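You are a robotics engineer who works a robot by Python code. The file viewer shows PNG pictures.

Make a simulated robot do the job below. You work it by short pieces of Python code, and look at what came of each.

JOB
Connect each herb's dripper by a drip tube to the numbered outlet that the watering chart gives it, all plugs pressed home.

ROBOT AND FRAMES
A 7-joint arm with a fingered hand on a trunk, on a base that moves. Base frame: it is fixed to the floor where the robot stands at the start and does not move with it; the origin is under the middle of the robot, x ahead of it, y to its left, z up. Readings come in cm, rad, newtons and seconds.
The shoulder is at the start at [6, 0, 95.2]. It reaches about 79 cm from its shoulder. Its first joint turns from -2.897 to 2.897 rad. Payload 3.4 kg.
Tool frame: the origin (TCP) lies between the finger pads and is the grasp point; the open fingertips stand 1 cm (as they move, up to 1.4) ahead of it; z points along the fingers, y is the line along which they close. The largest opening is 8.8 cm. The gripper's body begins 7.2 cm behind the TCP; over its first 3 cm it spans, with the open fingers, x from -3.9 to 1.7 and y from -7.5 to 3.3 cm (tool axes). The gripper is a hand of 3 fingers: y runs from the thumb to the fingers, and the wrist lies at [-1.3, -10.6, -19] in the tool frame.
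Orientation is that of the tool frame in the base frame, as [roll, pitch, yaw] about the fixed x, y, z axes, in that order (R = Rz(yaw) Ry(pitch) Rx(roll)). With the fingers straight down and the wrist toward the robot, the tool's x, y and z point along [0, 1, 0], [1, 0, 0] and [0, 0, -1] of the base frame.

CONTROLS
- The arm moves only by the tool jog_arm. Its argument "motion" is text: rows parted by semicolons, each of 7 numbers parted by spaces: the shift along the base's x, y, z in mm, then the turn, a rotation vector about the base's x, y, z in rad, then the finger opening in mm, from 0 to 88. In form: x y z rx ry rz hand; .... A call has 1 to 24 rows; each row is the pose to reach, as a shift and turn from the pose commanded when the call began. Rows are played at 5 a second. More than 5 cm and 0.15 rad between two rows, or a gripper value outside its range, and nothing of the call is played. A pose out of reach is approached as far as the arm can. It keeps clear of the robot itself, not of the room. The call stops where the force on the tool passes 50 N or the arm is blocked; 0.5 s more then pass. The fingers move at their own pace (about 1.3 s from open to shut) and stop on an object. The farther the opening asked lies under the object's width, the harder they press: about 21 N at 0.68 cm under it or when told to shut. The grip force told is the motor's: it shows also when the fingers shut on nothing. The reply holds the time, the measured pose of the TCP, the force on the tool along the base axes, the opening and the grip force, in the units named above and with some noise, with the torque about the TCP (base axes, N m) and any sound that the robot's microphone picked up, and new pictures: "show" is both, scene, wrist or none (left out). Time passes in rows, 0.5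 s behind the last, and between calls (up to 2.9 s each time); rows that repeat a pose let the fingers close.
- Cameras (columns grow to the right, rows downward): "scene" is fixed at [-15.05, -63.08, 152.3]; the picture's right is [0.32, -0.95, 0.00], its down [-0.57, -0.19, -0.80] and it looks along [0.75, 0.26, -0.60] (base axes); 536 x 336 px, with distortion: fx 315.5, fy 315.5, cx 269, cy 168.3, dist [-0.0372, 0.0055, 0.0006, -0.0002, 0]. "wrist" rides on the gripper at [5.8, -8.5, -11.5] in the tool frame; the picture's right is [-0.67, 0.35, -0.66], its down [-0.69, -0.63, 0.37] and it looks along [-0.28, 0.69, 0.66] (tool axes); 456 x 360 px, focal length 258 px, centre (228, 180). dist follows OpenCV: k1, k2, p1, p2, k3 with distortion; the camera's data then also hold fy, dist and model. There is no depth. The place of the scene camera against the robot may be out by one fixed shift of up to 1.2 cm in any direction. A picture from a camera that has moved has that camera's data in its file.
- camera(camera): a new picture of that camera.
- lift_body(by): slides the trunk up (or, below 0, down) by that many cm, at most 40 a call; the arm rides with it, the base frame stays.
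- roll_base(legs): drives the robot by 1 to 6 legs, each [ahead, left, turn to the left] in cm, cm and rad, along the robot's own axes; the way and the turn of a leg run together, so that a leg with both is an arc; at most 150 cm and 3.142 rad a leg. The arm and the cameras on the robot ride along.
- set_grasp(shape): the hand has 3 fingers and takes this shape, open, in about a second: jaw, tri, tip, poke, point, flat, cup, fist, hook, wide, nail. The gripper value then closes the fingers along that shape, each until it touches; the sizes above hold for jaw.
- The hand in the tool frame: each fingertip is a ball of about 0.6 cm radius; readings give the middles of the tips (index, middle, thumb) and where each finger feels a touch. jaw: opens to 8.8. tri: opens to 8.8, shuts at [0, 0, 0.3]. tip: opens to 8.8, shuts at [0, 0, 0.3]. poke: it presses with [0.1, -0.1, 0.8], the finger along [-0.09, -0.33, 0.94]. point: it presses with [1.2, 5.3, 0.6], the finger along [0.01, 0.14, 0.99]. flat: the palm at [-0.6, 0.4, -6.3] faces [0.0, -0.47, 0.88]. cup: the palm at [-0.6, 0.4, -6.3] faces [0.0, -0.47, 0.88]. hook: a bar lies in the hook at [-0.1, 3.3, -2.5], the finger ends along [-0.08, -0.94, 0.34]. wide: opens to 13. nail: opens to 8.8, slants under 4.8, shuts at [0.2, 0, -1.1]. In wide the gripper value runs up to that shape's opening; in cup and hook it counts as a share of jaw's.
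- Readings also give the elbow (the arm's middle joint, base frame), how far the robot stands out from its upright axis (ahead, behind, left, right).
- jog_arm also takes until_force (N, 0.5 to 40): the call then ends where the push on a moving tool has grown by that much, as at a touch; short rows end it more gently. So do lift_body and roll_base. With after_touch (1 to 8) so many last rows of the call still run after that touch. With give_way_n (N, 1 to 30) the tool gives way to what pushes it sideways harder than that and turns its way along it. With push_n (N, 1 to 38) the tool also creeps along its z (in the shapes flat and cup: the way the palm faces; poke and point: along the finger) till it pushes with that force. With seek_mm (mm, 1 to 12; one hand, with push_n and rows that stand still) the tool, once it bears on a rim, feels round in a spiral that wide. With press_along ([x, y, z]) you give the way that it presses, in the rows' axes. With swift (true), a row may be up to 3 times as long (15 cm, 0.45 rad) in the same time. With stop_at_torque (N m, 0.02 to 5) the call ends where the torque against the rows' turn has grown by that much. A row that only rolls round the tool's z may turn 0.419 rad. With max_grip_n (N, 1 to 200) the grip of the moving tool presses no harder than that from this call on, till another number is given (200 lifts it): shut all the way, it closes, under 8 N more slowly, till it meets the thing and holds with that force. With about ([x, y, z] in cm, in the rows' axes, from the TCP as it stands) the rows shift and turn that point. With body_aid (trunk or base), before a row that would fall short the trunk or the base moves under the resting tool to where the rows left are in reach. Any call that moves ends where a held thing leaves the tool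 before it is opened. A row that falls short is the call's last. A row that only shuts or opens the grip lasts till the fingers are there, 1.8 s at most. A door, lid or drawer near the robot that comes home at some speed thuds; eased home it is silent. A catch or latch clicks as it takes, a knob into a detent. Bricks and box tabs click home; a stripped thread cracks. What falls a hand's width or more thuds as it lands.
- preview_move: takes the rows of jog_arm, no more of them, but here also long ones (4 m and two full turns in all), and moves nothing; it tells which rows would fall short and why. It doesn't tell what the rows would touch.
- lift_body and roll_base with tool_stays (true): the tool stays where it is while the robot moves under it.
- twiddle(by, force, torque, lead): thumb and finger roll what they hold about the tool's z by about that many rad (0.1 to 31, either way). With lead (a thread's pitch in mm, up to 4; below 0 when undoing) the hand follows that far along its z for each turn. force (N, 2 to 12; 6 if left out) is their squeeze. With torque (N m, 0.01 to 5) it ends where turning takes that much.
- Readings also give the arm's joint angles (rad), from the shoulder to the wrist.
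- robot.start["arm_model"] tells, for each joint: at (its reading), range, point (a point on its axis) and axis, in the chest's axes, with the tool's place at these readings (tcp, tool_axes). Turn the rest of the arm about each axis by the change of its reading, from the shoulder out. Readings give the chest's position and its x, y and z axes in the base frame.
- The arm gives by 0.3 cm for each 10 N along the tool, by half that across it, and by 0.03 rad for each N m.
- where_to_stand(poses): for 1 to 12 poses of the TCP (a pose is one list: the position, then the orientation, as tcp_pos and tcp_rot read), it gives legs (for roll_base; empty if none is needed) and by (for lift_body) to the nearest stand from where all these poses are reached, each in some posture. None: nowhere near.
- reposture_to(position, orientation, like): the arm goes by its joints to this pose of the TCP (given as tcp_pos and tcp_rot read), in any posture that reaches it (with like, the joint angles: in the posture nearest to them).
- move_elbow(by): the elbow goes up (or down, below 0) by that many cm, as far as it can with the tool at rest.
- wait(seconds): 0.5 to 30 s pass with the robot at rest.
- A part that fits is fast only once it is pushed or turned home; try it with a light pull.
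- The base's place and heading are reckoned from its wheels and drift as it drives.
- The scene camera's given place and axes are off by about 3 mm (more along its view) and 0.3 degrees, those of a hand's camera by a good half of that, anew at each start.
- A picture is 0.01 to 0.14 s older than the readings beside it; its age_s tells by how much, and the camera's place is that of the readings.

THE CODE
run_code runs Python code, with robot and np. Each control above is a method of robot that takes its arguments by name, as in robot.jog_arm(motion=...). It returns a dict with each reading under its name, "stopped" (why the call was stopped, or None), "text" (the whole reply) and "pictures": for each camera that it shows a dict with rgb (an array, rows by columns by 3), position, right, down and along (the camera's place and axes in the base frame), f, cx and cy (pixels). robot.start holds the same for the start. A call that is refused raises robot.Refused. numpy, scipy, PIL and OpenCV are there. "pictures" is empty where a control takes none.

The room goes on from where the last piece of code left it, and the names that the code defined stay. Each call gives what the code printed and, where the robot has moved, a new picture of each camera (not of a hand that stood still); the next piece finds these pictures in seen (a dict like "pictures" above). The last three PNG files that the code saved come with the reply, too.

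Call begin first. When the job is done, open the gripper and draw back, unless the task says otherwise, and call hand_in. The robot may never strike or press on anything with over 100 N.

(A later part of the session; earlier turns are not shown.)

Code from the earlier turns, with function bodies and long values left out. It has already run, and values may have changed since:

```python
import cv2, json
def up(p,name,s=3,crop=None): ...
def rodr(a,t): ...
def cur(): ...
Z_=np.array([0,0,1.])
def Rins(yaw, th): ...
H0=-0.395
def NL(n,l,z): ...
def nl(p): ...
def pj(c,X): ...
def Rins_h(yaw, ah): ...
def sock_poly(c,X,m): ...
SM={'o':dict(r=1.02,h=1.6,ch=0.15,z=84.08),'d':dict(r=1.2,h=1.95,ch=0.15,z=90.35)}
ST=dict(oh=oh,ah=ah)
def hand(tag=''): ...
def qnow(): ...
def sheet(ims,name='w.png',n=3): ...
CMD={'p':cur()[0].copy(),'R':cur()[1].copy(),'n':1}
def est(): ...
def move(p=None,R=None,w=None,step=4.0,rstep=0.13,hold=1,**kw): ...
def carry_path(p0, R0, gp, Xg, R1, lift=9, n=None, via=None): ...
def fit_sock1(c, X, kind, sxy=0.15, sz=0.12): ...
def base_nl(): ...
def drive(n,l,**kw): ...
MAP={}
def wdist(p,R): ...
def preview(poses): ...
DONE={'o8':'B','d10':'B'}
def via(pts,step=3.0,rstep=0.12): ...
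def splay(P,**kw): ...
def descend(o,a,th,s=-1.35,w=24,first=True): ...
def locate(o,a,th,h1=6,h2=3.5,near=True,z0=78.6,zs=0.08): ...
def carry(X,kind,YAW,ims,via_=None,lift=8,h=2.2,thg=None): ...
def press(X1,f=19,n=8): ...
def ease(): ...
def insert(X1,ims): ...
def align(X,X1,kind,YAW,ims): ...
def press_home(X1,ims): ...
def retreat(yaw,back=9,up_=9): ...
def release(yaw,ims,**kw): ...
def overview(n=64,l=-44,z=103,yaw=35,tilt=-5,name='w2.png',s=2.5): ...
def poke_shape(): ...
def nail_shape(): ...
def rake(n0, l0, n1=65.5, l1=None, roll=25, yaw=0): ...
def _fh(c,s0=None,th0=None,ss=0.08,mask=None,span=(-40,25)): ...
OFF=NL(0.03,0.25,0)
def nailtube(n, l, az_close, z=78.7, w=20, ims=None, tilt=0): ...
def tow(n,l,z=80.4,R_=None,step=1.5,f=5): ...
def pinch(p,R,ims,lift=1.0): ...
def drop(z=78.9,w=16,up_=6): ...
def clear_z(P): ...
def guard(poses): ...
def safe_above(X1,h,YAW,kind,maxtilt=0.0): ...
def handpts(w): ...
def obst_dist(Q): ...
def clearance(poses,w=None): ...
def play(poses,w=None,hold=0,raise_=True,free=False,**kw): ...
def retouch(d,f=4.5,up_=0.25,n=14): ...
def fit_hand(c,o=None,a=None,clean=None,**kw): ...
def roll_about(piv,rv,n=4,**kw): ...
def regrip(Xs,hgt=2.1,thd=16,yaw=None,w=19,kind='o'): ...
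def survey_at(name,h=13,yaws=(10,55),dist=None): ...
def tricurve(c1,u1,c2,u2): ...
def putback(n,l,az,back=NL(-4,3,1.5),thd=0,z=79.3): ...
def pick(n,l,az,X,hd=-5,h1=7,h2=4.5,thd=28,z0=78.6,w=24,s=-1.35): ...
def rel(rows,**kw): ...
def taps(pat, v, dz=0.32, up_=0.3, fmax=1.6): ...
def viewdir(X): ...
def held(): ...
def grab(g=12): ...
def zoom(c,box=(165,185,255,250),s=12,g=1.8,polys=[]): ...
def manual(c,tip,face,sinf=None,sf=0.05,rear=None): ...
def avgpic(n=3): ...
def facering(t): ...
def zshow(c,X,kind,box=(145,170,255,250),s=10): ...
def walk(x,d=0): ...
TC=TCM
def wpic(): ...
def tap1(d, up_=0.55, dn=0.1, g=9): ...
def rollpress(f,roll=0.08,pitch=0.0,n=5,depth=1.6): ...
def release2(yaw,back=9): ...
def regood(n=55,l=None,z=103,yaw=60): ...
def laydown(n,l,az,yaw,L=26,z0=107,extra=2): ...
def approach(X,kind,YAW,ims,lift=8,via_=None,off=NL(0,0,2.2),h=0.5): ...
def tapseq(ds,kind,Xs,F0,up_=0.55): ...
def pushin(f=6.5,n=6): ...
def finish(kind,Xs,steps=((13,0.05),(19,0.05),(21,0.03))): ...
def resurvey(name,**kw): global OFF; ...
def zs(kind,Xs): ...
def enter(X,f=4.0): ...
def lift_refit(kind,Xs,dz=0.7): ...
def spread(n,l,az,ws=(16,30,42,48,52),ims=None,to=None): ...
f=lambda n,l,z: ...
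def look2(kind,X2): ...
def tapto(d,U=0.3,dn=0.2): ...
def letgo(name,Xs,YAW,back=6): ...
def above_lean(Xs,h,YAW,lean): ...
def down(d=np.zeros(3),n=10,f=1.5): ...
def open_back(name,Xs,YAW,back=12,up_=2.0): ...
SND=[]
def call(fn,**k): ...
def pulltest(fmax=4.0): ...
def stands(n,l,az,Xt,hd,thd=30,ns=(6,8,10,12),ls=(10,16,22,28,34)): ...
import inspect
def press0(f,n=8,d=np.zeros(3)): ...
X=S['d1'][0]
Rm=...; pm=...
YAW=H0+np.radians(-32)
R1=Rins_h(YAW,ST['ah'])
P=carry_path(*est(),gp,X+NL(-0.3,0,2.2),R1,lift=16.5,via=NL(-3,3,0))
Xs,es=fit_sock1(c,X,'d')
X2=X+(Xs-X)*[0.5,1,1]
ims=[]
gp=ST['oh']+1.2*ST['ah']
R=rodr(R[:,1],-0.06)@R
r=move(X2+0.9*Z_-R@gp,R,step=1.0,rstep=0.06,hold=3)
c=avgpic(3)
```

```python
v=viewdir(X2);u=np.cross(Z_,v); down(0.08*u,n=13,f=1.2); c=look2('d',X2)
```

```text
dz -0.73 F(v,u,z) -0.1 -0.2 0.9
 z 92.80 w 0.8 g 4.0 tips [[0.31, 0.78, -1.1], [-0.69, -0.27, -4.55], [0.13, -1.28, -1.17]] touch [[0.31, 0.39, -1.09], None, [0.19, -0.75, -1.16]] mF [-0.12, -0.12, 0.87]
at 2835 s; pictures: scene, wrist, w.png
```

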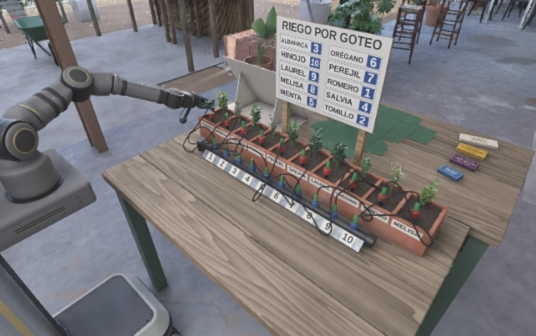

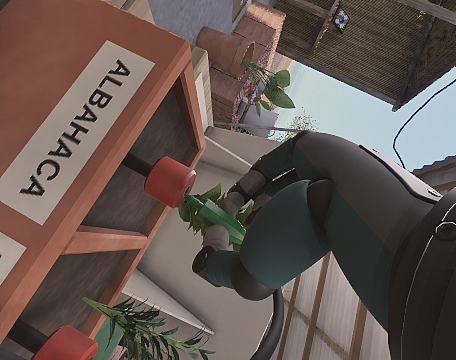

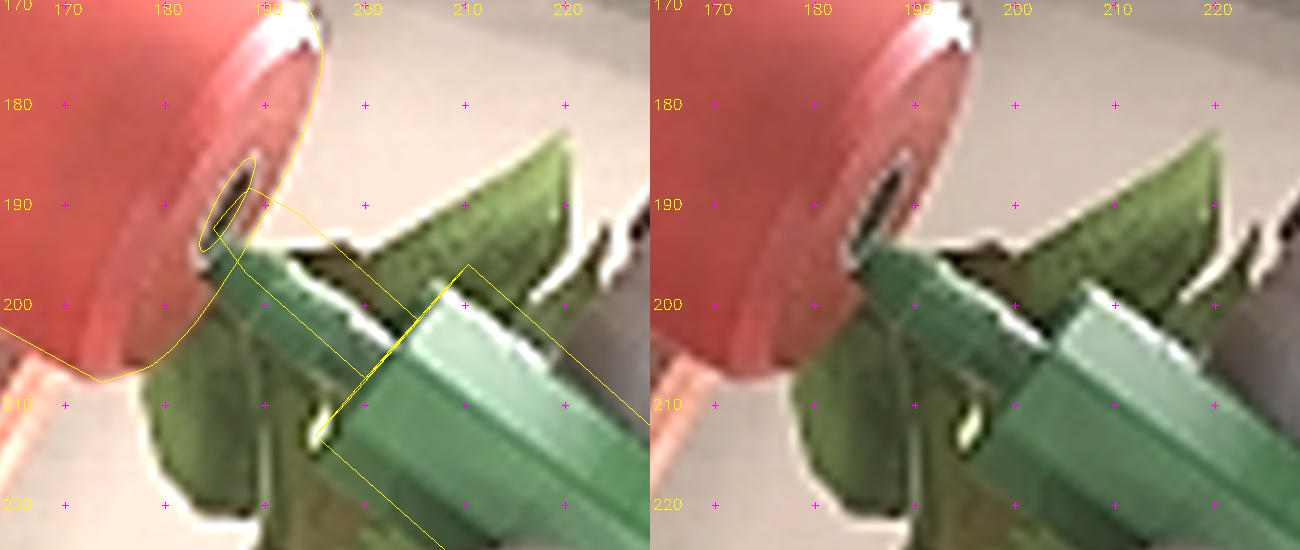

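```python
tapto(0.25*u-0.22*v,U=0.3,dn=0.15); c=look2('d',X2)
```

```text
F(v,u,z) -0.0 -0.1 1.5
 z 92.69 w 0.73 g 4.1 tips [[0.34, 0.76, -0.95], [-0.69, -0.27, -4.55], [0.1, -1.22, -1.21]] touch [[0.25, 0.44, -0.99], None, [0.2, -0.83, -1.17]] mF [-0.04, -0.07, 1.51]
at 2840 s; pictures: scene, wrist, w.png
```

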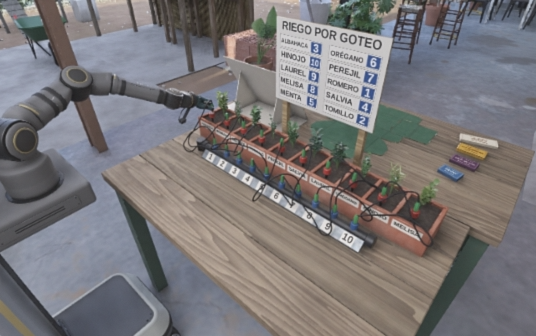

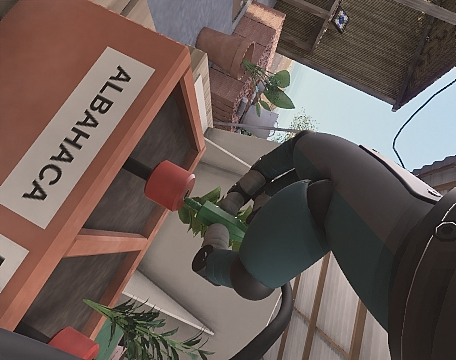

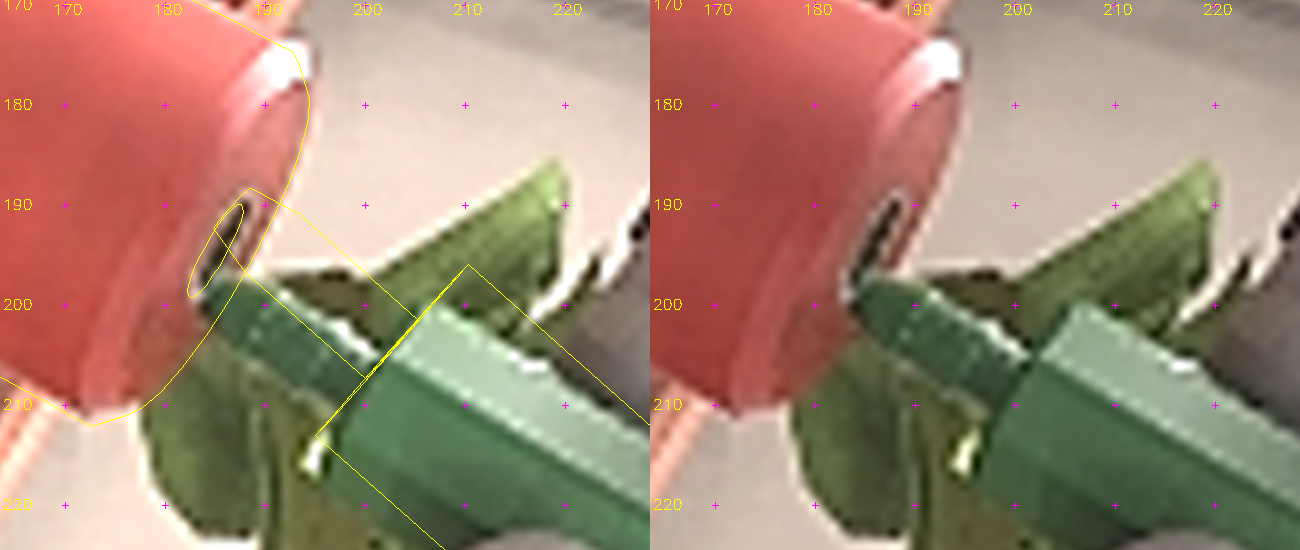

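```python
rel([0.3*Z_,0.7*Z_,0.7*Z_,0.7*Z_,0.7*Z_]);hand()
c=avgpic(3);sheet([zshow(c,X2,'d',box=(160,170,235,230),s=9),zoom(c,(160,170,235,230),9,1.5)],n=2)
```

```text
z 93.29 w 0.72 g 4.2 tips [[0.34, 0.76, -0.95], [-0.69, -0.27, -4.55], [0.24, -1.19, -1.17]] touch [[0.3, 0.51, -1.01], None, [0.24, -0.8, -1.24]] mF [-0.24, -0.07, -0.53]
at 2841 s; pictures: scene, wrist, w.png
```

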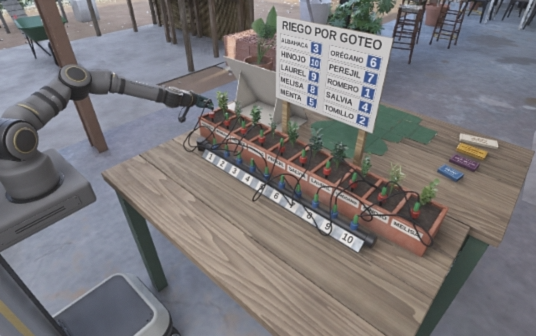

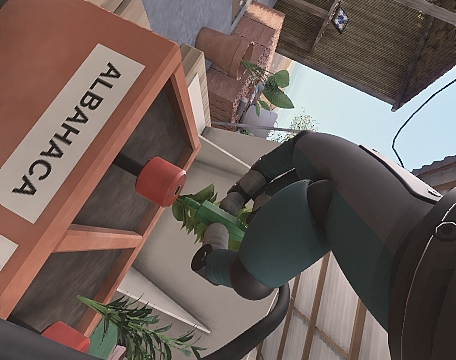

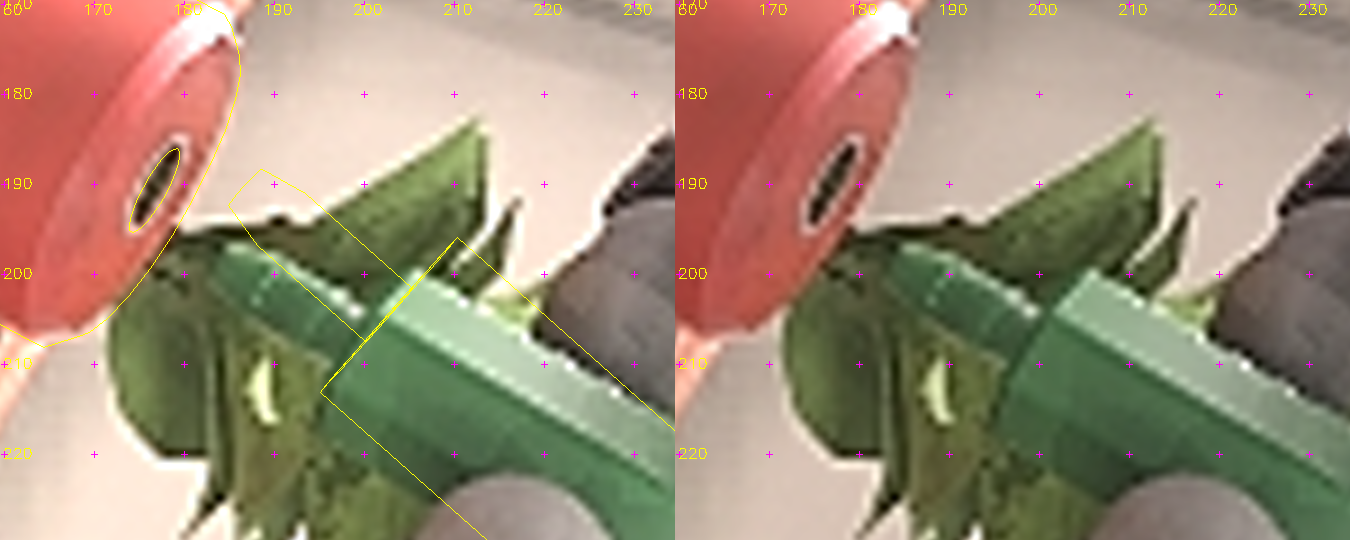

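```python
manual(c,(183.7,198.7),(200.5,209.2),-0.24,sf=0.04)
down(0.25*u-0.15*v,n=10,f=1.2); c=look2('d',X2)
```

```text
th 31.5 ay 0.12 s 1.39 res [-0.5  0.3  0.5 -0.3  0.  -0.1  0.   2.1  0.5] tip-X [ 0.4  -0.21  0.61] tilt [0.09 0.04]
dz -0.51 F(v,u,z) -0.1 -0.1 -0.1
 z 92.75 w 0.72 g 4.1 tips [[0.34, 0.76, -0.95], [-0.69, -0.27, -4.55], [0.27, -1.26, -1.24]] touch [[0.3, 0.35, -1.03], None, [0.16, -0.82, -1.15]] mF [-0.15, -0.11, -0.1]
at 2845 s; pictures: scene, wrist, w.png
```

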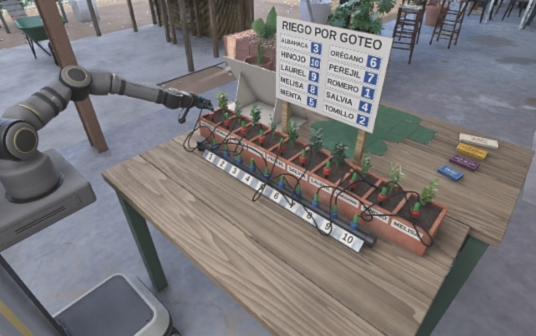

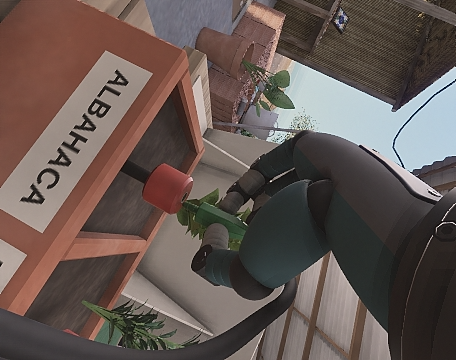

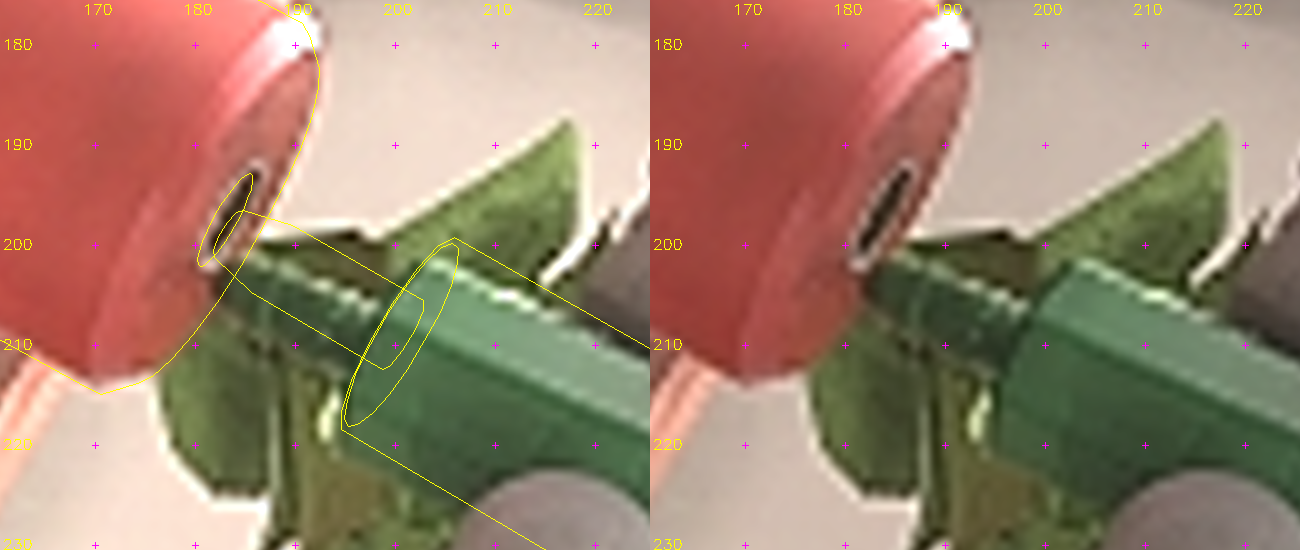

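```python
rel([0.4*Z_,1.0*Z_,1.0*Z_]);r=call('wait',seconds=4);c0=avgpic(2);r=call('wait',seconds=3);hand()
c=avgpic(3);sheet([zoom(c0,(160,175,240,240),8,1.5),zoom(c,(160,175,240,240),8,1.5)],n=2)
```

```text
z 93.65 w 0.71 g 3.7 tips [[0.34, 0.76, -0.95], [-0.69, -0.27, -4.55], [0.27, -1.26, -1.24]] touch [[0.32, 0.41, -0.97], None, [0.13, -0.87, -1.18]] mF [-0.04, 0.08, -0.19]
at 2853 s; pictures: scene, wrist, w.png
```

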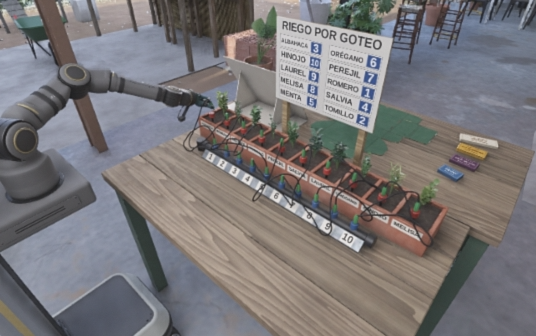

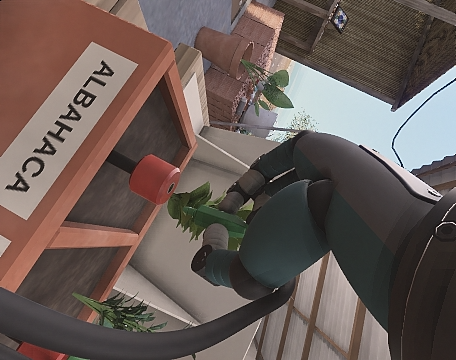

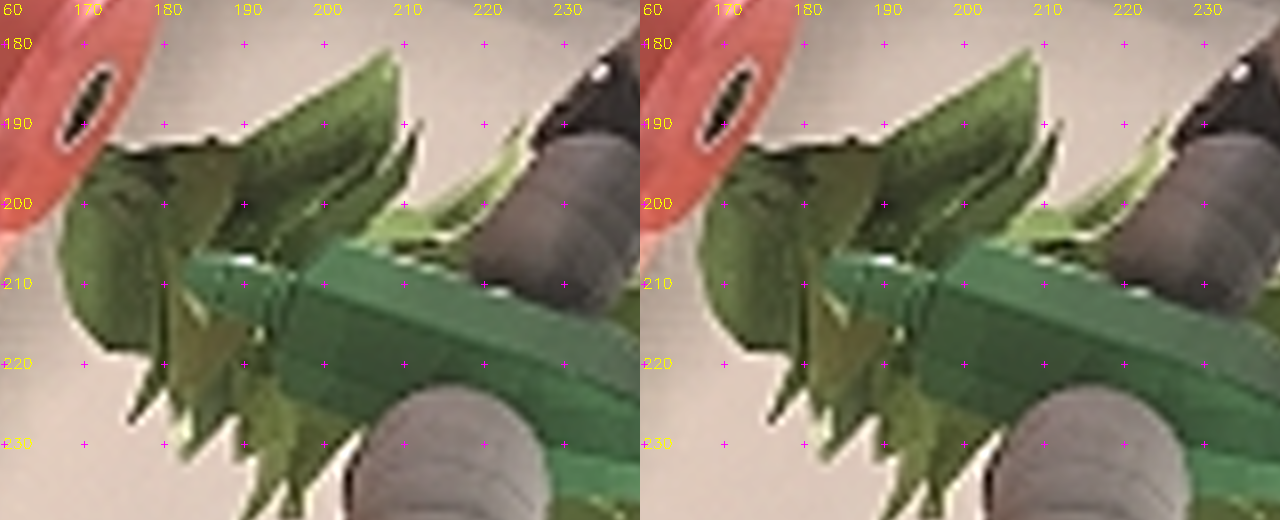

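```python
manual(c,(182.7,208.7),(199.0,214.5),-0.45)
gp=ST['oh']+1.2*ST['ah'];R=Rins_h(YAW,ST['ah']);R=rodr(R[:,1],-0.04)@R;print(wdist(X2+0.8*Z_-R@gp,R),preview([(X2+0.8*Z_-R@gp,R),(X2-1.3*Z_-R@gp,R)]))
r=above_lean(X2,0.9,YAW,-0.04);print(qnow())
c=avgpic(3);sheet([zshow(c,X2,'d',box=(150,175,255,255),s=6),zoom(c,(150,175,255,255),6,1.5)],n=2)
```

```text
th 49.3 ay 0.09 s 1.45 res [-0.7  0.2  0.6 -0.1 -0.1 -0.3  0.1  2.   0.2] tip-X [ 1.1  -0.58  1.11] tilt [ 0.33 -0.15]
54.226229425916344 every row is in reach
[-0.39  1.25 -0.84  0.93 -1.51 -0.58  1.03]
at 2854 s; pictures: scene, wrist, w.png
```

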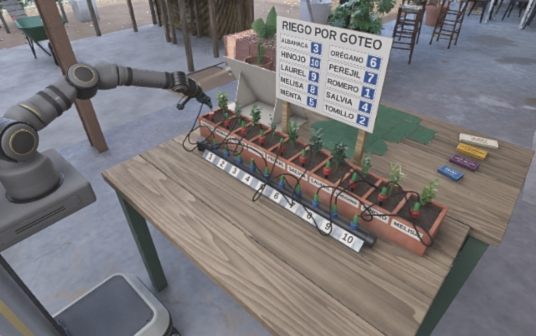

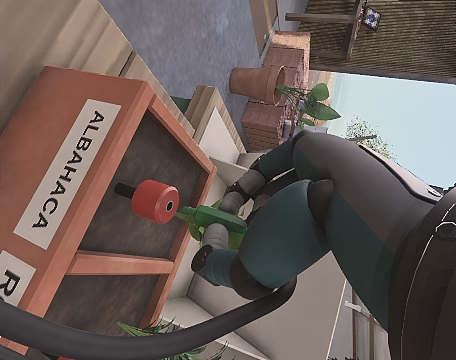

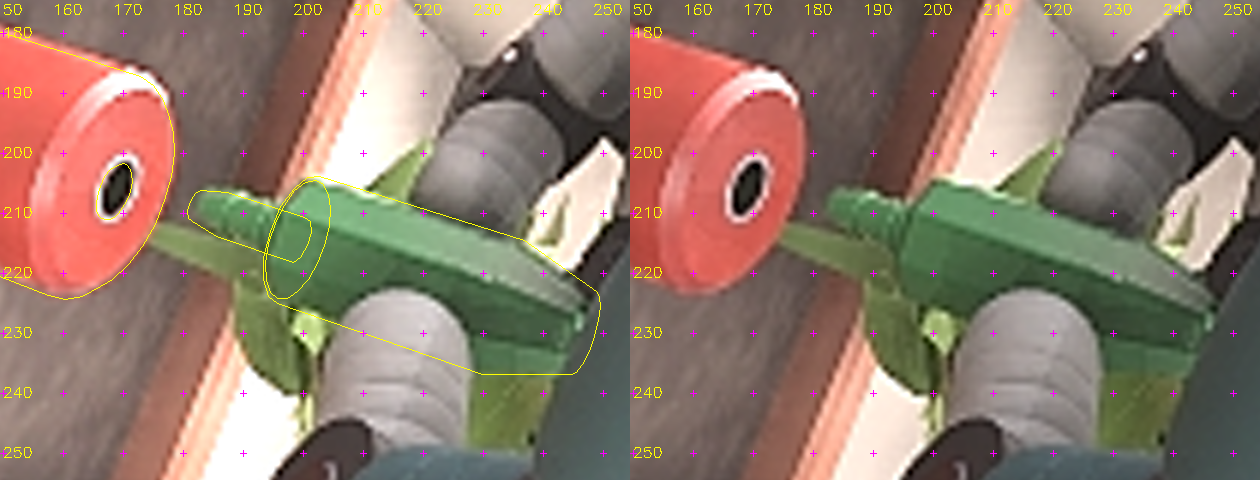

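```python
v=viewdir(X2);u=np.cross(Z_,v); down(-0.15*v-0.1*u,n=14,f=1.5); c=look2('d',X2)
```

```text
dz -1.30 F(v,u,z) 0.7 -0.2 -0.5
 z 92.15 w 0.68 g 3.1 tips [[0.34, 0.76, -0.95], [-0.69, -0.27, -4.55], [0.23, -1.19, -1.16]] touch [[0.39, 0.34, -0.77], None, [0.21, -0.82, -1.21]] mF [0.57, -0.44, -0.45]
at 2859 s; pictures: scene, wrist, w.png
```

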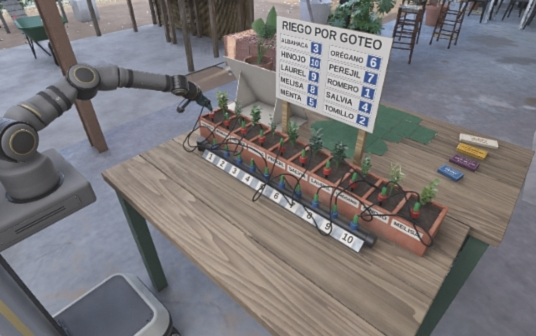

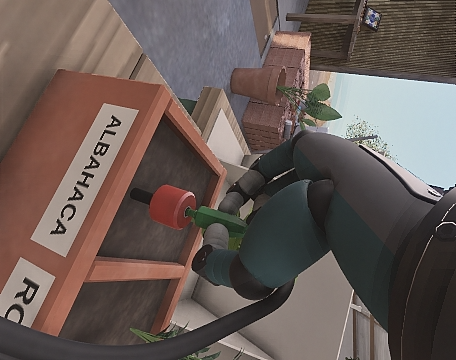

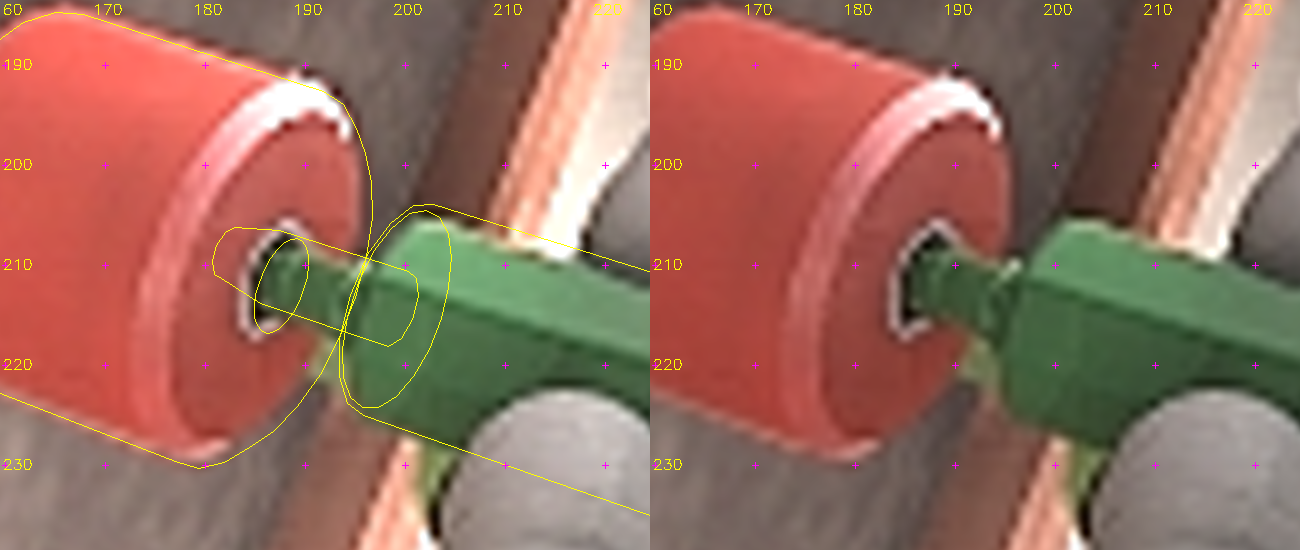

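```python
rel([0*Z_]*2,max_grip_n=13); ok=rollpress(6,0.0,pitch=0.0,depth=2.2,n=6); c=look2('d',X2)
```

```text
rollpress dz -0.34 F(h,y,z) -0.5 2.4 2.8 [] None
 z 91.91 w 0.56 g 21.7 tips [[0.34, 0.76, -0.95], [-0.7, -0.14, -4.87], [0.08, -1.04, -1.15]] touch [[0.32, 0.47, -0.62], None, [0.07, -0.84, -0.77]] mF [1.64, 1.78, 2.81]
at 2861 s; pictures: scene, wrist, w.png
```

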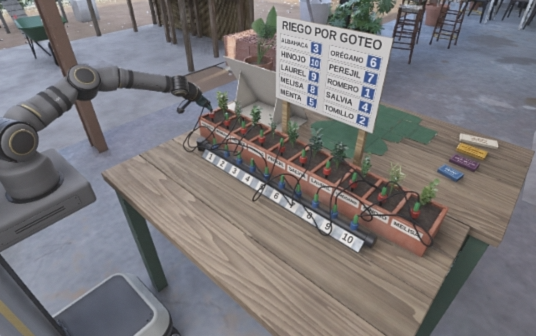

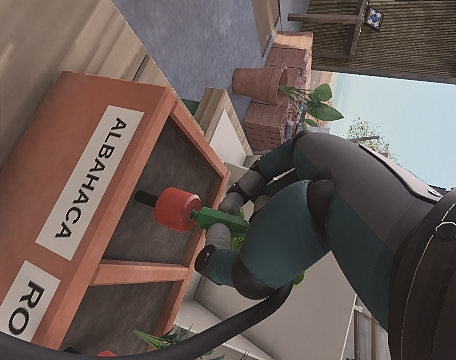

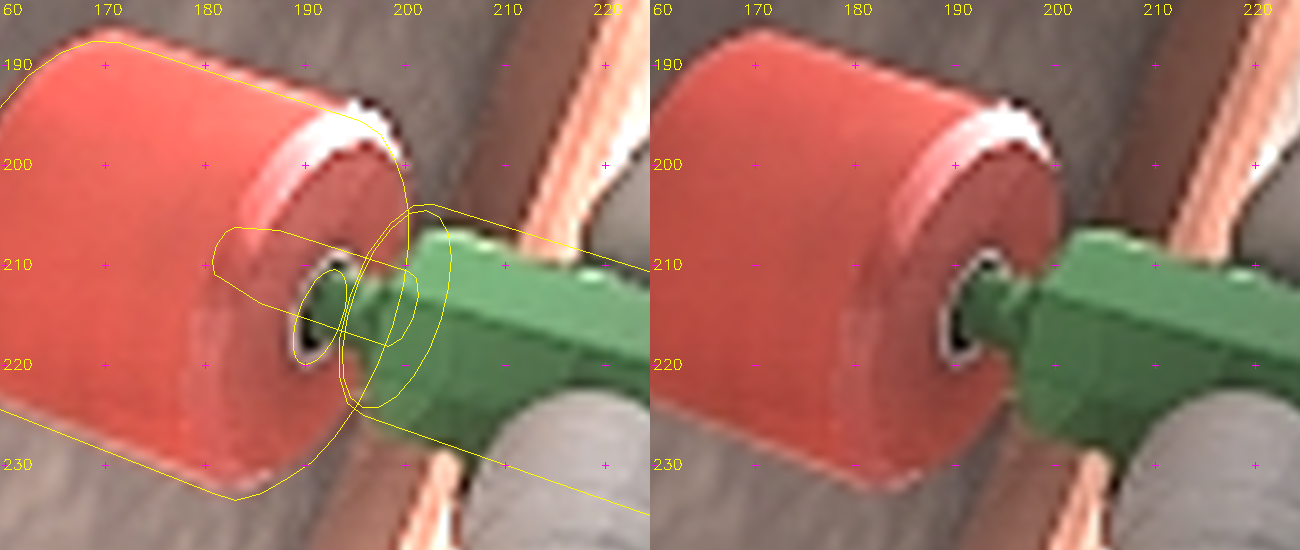

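```python
ease();ok=finish('d',X2,steps=((13,0.03),(19,0.03),(21,0.03)));print(ok)
```

```text
rollpress dz -0.18 F(h,y,z) 1.6 2.2 11.1 [] None
 z 91.69 w 0.56 g 21.3 tips [[0.34, 0.76, -0.95], [-0.7, -0.14, -4.87], [0.08, -1.04, -1.15]] touch [[0.22, 0.45, -0.63], None, [0.09, -0.85, -0.83]] mF [2.71, 0.01, 11.1]
  [sound] (2866.1, ['heard: snap'])
rollpress dz -0.28 F(h,y,z) 3.5 0.4 17.6 ['heard: snap'] None
 z 91.06 w 0.58 g 21.3 tips [[0.34, 0.76, -0.95], [-0.7, -0.14, -4.87], [0.06, -1.1, -1.18]] touch [[0.21, 0.38, -0.65], None, [0.01, -0.86, -0.84]] mF [2.3, -2.64, 17.62]
press: depth 1.48 [ 0.01 -0.01 -0.03] F [-1.22, -0.12, 16.07] g 21.3  []
True
at 2868 s; pictures: scene, wrist, w.png
```

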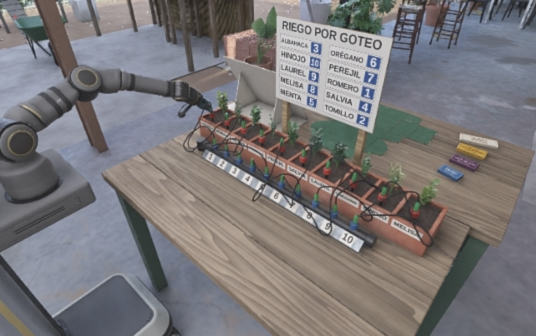

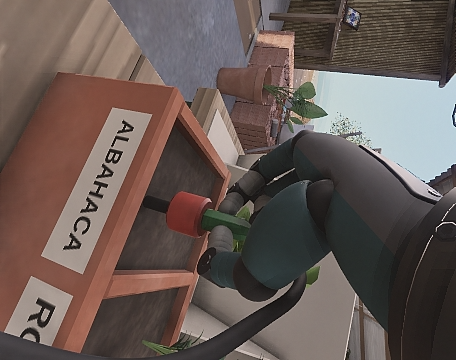

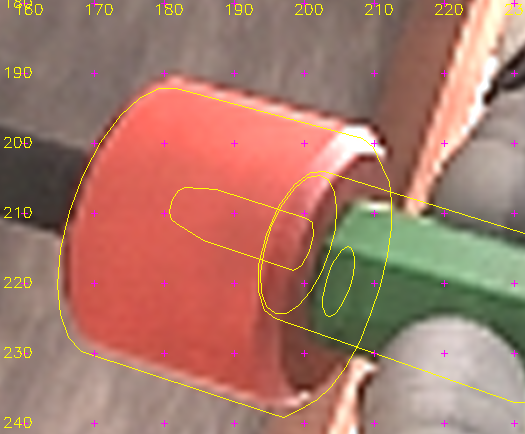

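```python
open_back('d1',X2,YAW,back=7,up_=3);print(qnow())
```

```text
open 2.16 [None, [-0.91, -0.2, -2.3], None] [-0.87, 0.98, 1.35] []
retreat F [-0.46, 0.32, -0.23] [] None
[-0.58  0.99 -0.74  1.42 -1.19 -0.49  0.56]
at 2874 s; pictures: scene, wrist
```

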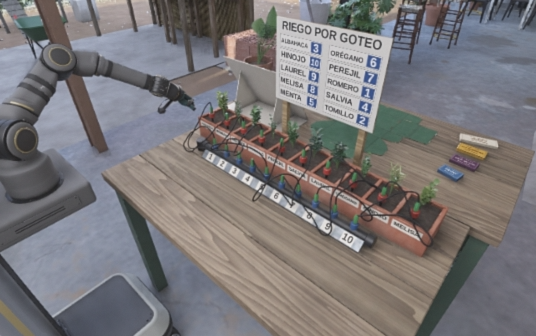

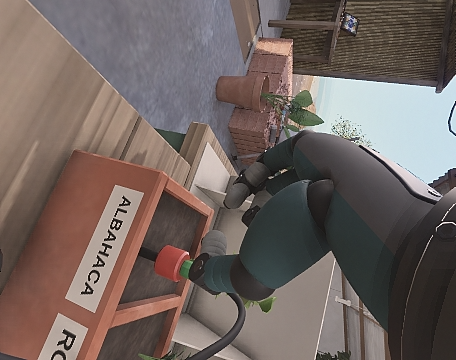

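```python
p,R=est();h=np.array([np.cos(YAW),np.sin(YAW),0])
r=play(via([(p-6*h+4*Z_,R),(p-14*h+10*Z_,R)],step=1.2),until_force=4,hold=2,raise_=False);print(r['stopped'],r.get('mean force'),nl(cur()[0]))
for k in MAP: print(k,nl(MAP[k]+OFF),nl(DONE[k]) if k in DONE else None)
print(SM);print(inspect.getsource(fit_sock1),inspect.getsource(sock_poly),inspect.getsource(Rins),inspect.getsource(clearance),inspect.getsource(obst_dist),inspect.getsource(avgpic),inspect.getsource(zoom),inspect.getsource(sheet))
print(SND)
```

```text
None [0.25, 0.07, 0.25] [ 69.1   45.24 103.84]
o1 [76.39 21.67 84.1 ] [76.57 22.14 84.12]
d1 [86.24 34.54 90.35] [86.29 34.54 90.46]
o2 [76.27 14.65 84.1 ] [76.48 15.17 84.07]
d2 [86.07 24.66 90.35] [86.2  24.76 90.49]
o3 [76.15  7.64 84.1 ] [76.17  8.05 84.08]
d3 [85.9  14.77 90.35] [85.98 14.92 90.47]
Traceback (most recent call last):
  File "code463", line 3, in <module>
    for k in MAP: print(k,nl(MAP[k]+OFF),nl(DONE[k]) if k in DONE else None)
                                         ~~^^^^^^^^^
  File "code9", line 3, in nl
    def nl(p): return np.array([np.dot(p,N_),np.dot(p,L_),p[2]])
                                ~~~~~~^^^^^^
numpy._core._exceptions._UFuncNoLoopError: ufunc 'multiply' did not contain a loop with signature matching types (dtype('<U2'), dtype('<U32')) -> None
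at 2881 s; pictures: scene, wrist
```

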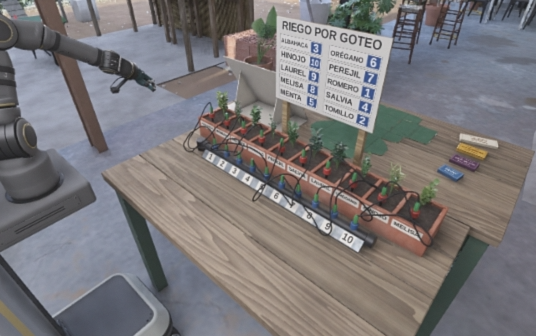

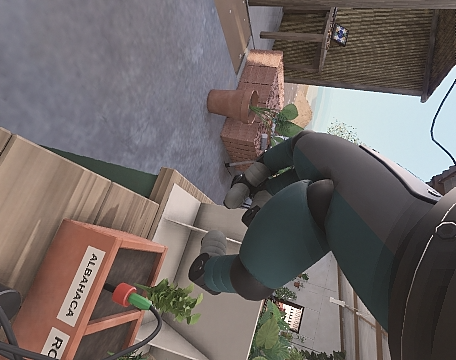

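```python
for k in MAP: print(k,nl(MAP[k]+OFF))
print(SM);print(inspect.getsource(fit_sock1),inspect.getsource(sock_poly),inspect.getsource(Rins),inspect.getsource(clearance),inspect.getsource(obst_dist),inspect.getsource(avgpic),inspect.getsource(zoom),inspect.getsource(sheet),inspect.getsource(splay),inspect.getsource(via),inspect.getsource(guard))
print(SND)
```

```text
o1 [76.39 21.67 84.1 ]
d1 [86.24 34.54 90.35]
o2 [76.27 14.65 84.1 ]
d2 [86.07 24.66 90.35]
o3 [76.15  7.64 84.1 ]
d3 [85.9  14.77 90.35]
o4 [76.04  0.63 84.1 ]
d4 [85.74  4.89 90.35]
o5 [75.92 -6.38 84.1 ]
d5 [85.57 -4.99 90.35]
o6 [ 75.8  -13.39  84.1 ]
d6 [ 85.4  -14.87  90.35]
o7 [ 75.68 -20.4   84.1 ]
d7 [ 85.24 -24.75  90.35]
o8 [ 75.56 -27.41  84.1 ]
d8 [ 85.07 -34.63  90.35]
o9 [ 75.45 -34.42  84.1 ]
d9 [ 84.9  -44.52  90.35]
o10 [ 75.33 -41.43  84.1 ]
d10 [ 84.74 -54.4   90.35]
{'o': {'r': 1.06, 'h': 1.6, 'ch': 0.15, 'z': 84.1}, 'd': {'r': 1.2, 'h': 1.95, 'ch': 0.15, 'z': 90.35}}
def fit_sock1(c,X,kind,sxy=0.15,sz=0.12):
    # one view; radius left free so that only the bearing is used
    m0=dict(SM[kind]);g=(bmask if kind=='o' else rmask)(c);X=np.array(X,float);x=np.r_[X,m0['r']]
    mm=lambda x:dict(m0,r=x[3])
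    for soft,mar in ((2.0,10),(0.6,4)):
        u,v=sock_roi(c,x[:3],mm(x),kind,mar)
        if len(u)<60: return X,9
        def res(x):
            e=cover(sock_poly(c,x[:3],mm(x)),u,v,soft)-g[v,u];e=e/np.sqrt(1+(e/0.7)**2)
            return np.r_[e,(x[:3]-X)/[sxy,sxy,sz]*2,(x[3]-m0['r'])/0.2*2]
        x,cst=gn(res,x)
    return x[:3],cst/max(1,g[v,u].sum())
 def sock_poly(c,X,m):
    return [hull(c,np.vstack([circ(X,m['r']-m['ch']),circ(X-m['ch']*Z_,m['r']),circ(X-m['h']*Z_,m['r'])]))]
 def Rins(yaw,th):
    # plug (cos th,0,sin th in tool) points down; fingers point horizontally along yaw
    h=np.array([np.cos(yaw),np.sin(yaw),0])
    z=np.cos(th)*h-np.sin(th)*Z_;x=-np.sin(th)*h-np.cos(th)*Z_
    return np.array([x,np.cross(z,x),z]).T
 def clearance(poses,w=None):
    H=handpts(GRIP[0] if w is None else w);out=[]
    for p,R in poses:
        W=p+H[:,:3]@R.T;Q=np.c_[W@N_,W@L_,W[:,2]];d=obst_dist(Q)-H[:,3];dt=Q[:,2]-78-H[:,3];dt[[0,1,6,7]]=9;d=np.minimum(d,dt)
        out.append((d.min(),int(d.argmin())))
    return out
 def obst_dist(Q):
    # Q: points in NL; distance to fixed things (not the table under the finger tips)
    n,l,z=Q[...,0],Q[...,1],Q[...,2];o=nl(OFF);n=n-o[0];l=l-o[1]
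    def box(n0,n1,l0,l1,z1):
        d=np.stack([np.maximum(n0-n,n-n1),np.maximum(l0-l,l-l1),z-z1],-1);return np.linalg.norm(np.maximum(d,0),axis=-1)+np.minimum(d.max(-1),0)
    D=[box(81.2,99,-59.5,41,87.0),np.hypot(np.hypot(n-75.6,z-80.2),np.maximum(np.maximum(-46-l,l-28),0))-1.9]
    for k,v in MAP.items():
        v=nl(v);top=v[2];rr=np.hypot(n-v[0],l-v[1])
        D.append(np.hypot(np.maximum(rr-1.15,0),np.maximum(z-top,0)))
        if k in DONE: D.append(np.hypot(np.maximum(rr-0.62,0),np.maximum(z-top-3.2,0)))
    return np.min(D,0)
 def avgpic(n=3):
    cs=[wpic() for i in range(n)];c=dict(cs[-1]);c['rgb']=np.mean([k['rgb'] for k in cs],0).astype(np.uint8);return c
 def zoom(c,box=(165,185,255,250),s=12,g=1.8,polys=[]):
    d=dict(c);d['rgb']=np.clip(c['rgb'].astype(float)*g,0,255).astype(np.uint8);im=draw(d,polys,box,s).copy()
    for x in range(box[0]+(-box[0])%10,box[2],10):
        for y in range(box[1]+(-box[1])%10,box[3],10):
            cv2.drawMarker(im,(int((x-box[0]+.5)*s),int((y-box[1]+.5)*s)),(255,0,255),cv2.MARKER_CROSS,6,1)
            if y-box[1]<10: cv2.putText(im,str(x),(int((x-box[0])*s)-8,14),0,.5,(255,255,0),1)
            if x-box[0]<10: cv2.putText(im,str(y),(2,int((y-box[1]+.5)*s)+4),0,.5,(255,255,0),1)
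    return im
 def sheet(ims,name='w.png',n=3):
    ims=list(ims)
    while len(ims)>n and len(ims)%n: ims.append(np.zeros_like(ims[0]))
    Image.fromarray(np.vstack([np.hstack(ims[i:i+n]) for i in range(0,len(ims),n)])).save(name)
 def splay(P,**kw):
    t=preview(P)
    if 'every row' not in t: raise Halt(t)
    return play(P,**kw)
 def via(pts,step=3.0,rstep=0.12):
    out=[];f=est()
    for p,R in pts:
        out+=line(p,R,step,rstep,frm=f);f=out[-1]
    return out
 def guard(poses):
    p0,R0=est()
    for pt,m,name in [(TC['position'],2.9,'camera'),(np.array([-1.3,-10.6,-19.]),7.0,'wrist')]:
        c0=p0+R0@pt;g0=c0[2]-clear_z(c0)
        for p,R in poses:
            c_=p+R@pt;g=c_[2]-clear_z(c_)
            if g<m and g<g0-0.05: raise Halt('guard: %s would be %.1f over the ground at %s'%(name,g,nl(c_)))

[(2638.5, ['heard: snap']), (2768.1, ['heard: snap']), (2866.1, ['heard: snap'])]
at 2881 s; pictures: none, as the robot has not moved
```

```python
def ipose(l,z,nc,hd=-46,th=0):
    R=Rins(H0+np.radians(hd),np.radians(th));return NL(nc,l,z)-R@TC['position'],R
def vortho(c,Xc,hw=2.4,z0=-2.2,z1=4.2,s=50):
    d=(Xc-c['position'])*[1,1,0];d/=np.linalg.norm(d);uu=np.cross(d,Z_)
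    a=np.arange(-hw,hw,1/s);b=np.arange(z1,z0,-1/s);P=Xc+a[None,:,None]*uu+b[:,None,None]*Z_
    q=pj(c,P.reshape(-1,3)).reshape(len(b),len(a),2).astype(np.float32)
    return cv2.remap(c['rgb'],q[...,0],q[...,1],cv2.INTER_CUBIC)
def tiles(c,names,g=1.5):
    ims=[]
    for k in names:
        im=np.clip(vortho(c,MAP[k]+OFF).astype(float)*g,0,255).astype(np.uint8).copy();cv2.putText(im,k,(4,20),0,.7,(255,255,0),2);ims.append(im)
    return ims
p,R=ipose(30,90.6,52);print(nl(p))
P=via([(p+12*Z_,R),(p,R)]);print(preview(P))
r=splay(P,hold=3);print(qnow(),r.get('mean force'))
c=avgpic(4);sheet(tiles(c,['d1','d2','d3','d4']),n=4);up(c,'w2.png',2.5)
```

```text
[66.44 27.51 96.4 ]
every row is in reach
[-1.36  1.62 -1.16  2.27  0.57 -0.84 -0.37] [0.03, -0.12, -0.51]
at 2885 s; pictures: scene, wrist, w.png, w2.png
```

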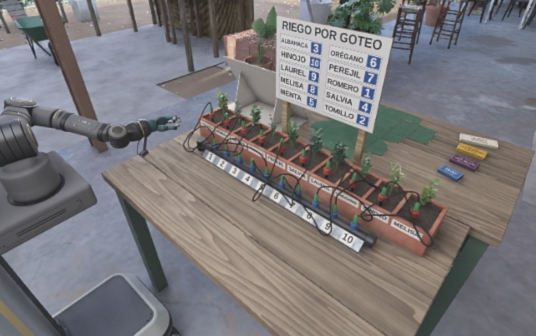

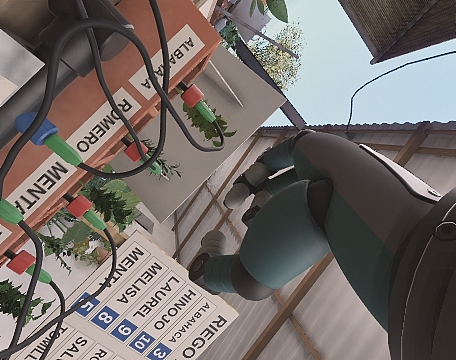

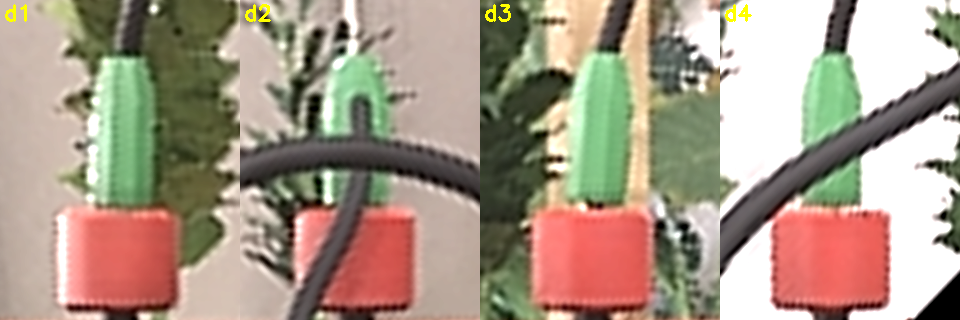

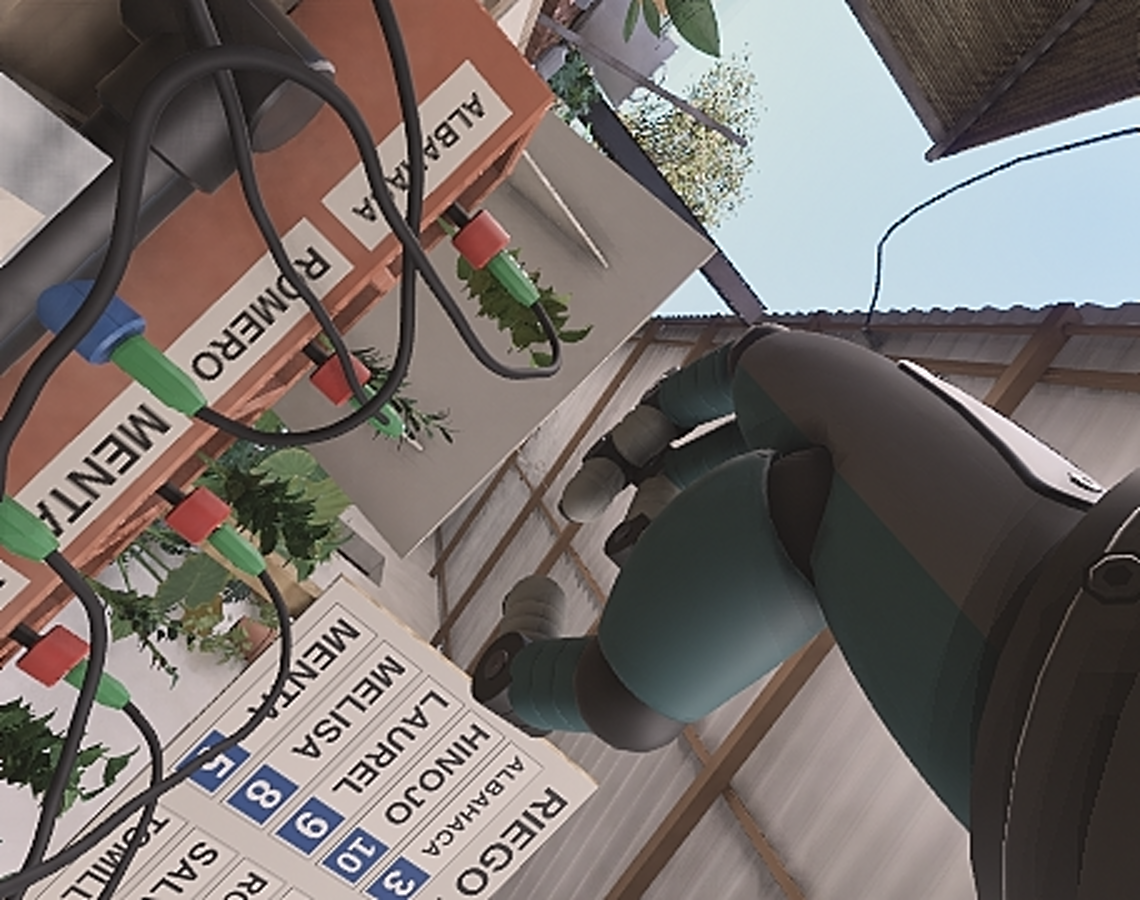

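```python
p,R=ipose(20,84.4,47);p1=est()[0];print(nl(p))
P=via([(p+6*Z_,R),(p,R)],step=2);print(preview(P))
r=splay(P,hold=3);print(qnow(),r.get('mean force'))
c=avgpic(4);sheet(tiles(c,['o1','o2','o3','o4']),n=4);up(c,'w2.png',2.5)
```

```text
[61.44 17.51 90.2 ]
every row is in reach
[-1.04  1.8  -0.96  2.28  0.68 -1.25 -0.29] [-0.44, 0.04, -0.14]
at 2888 s; pictures: scene, wrist, w.png, w2.png
```

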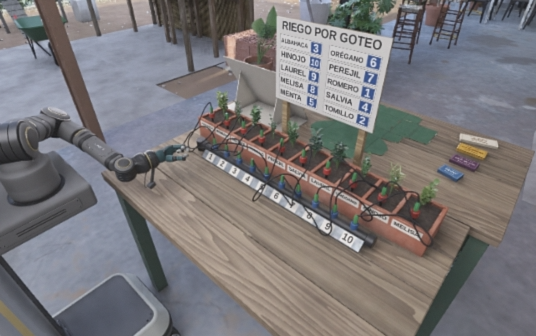

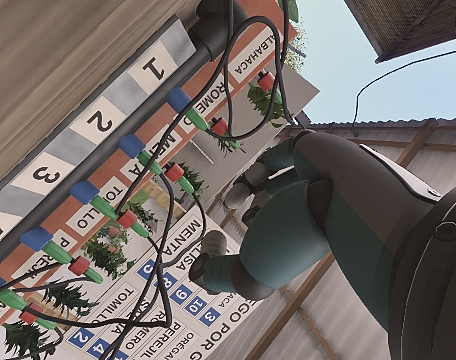

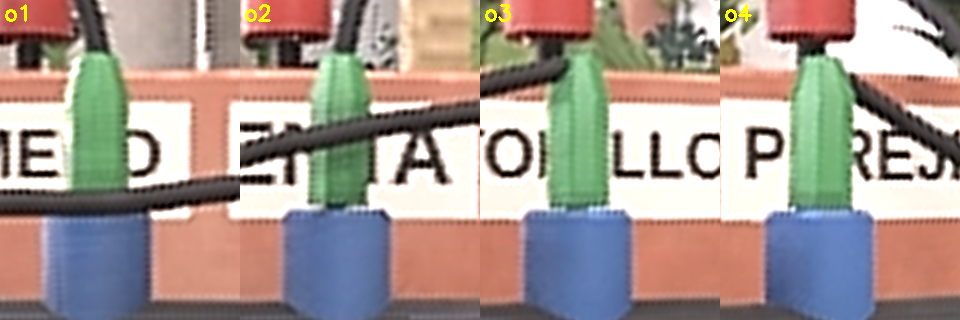

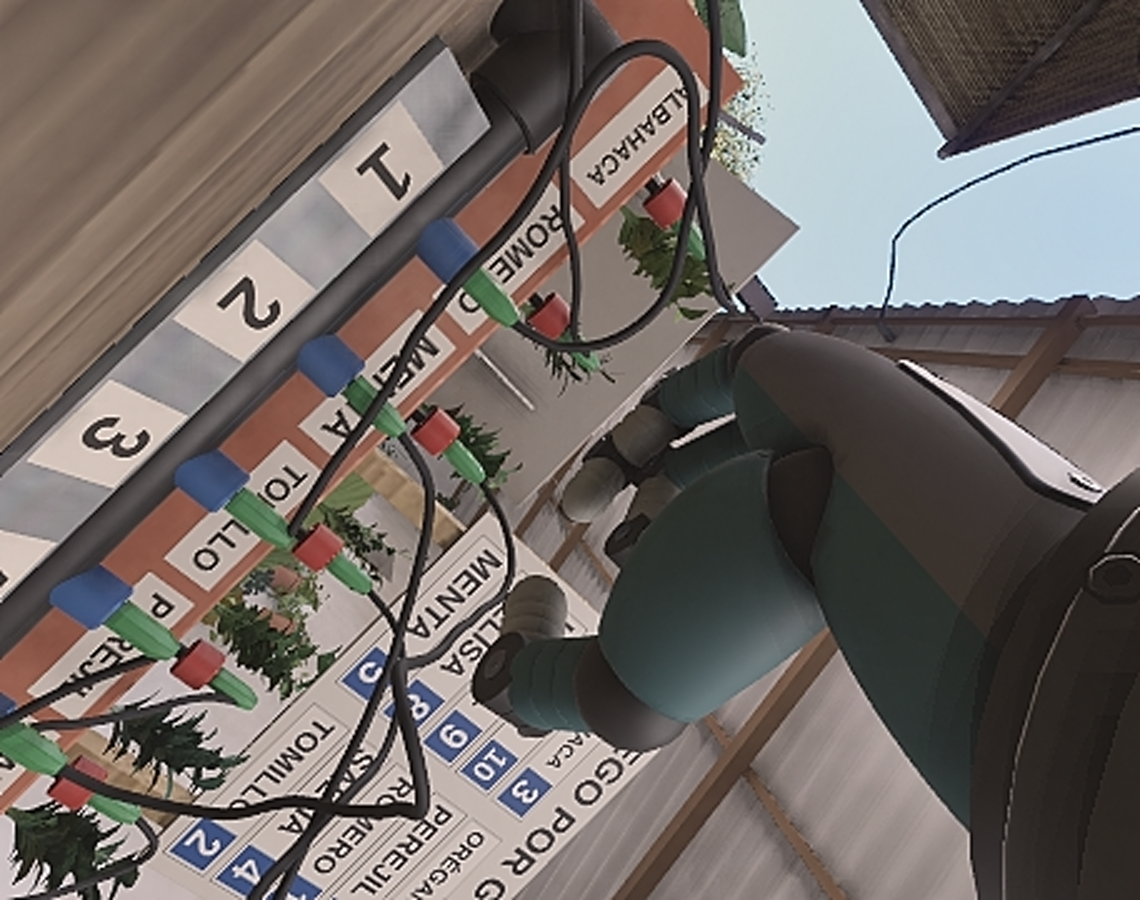

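```python
b=base_nl()[0]
p,R=ipose(b[1]-6,98,44);splay(via([(p,R)],step=2),hold=1);print(nl(p),qnow())
drive(11.0,-6);pm,Rm=cur();CMD.update(p=pm.copy(),R=Rm.copy(),n=1)
c=avgpic(2);up(c,'w2.png',2.5)
```

```text
Traceback (most recent call last):
  File "code467", line 2, in <module>
    p,R=ipose(b[1]-6,98,44);splay(via([(p,R)],step=2),hold=1);print(nl(p),qnow())
                            ~~~~~^^^^^^^^^^^^^^^^^^^^^^^^^^^^
  File "code81", line 4, in splay
    if 'every row' not in t: raise Halt(t)
                             ^^^^^^^^^^^^^
Halt: would fall short: row 6, 7, 8 (row 6: joint 4 at its end (1 is at the shoulder); short by 1.2 cm and 0.0 rad; the last pose is in reach with the trunk moved by -20.0 cm; with body_aid the robot looks for a place from which the rows are in reach)
at 2888 s; pictures: scene, wrist
```

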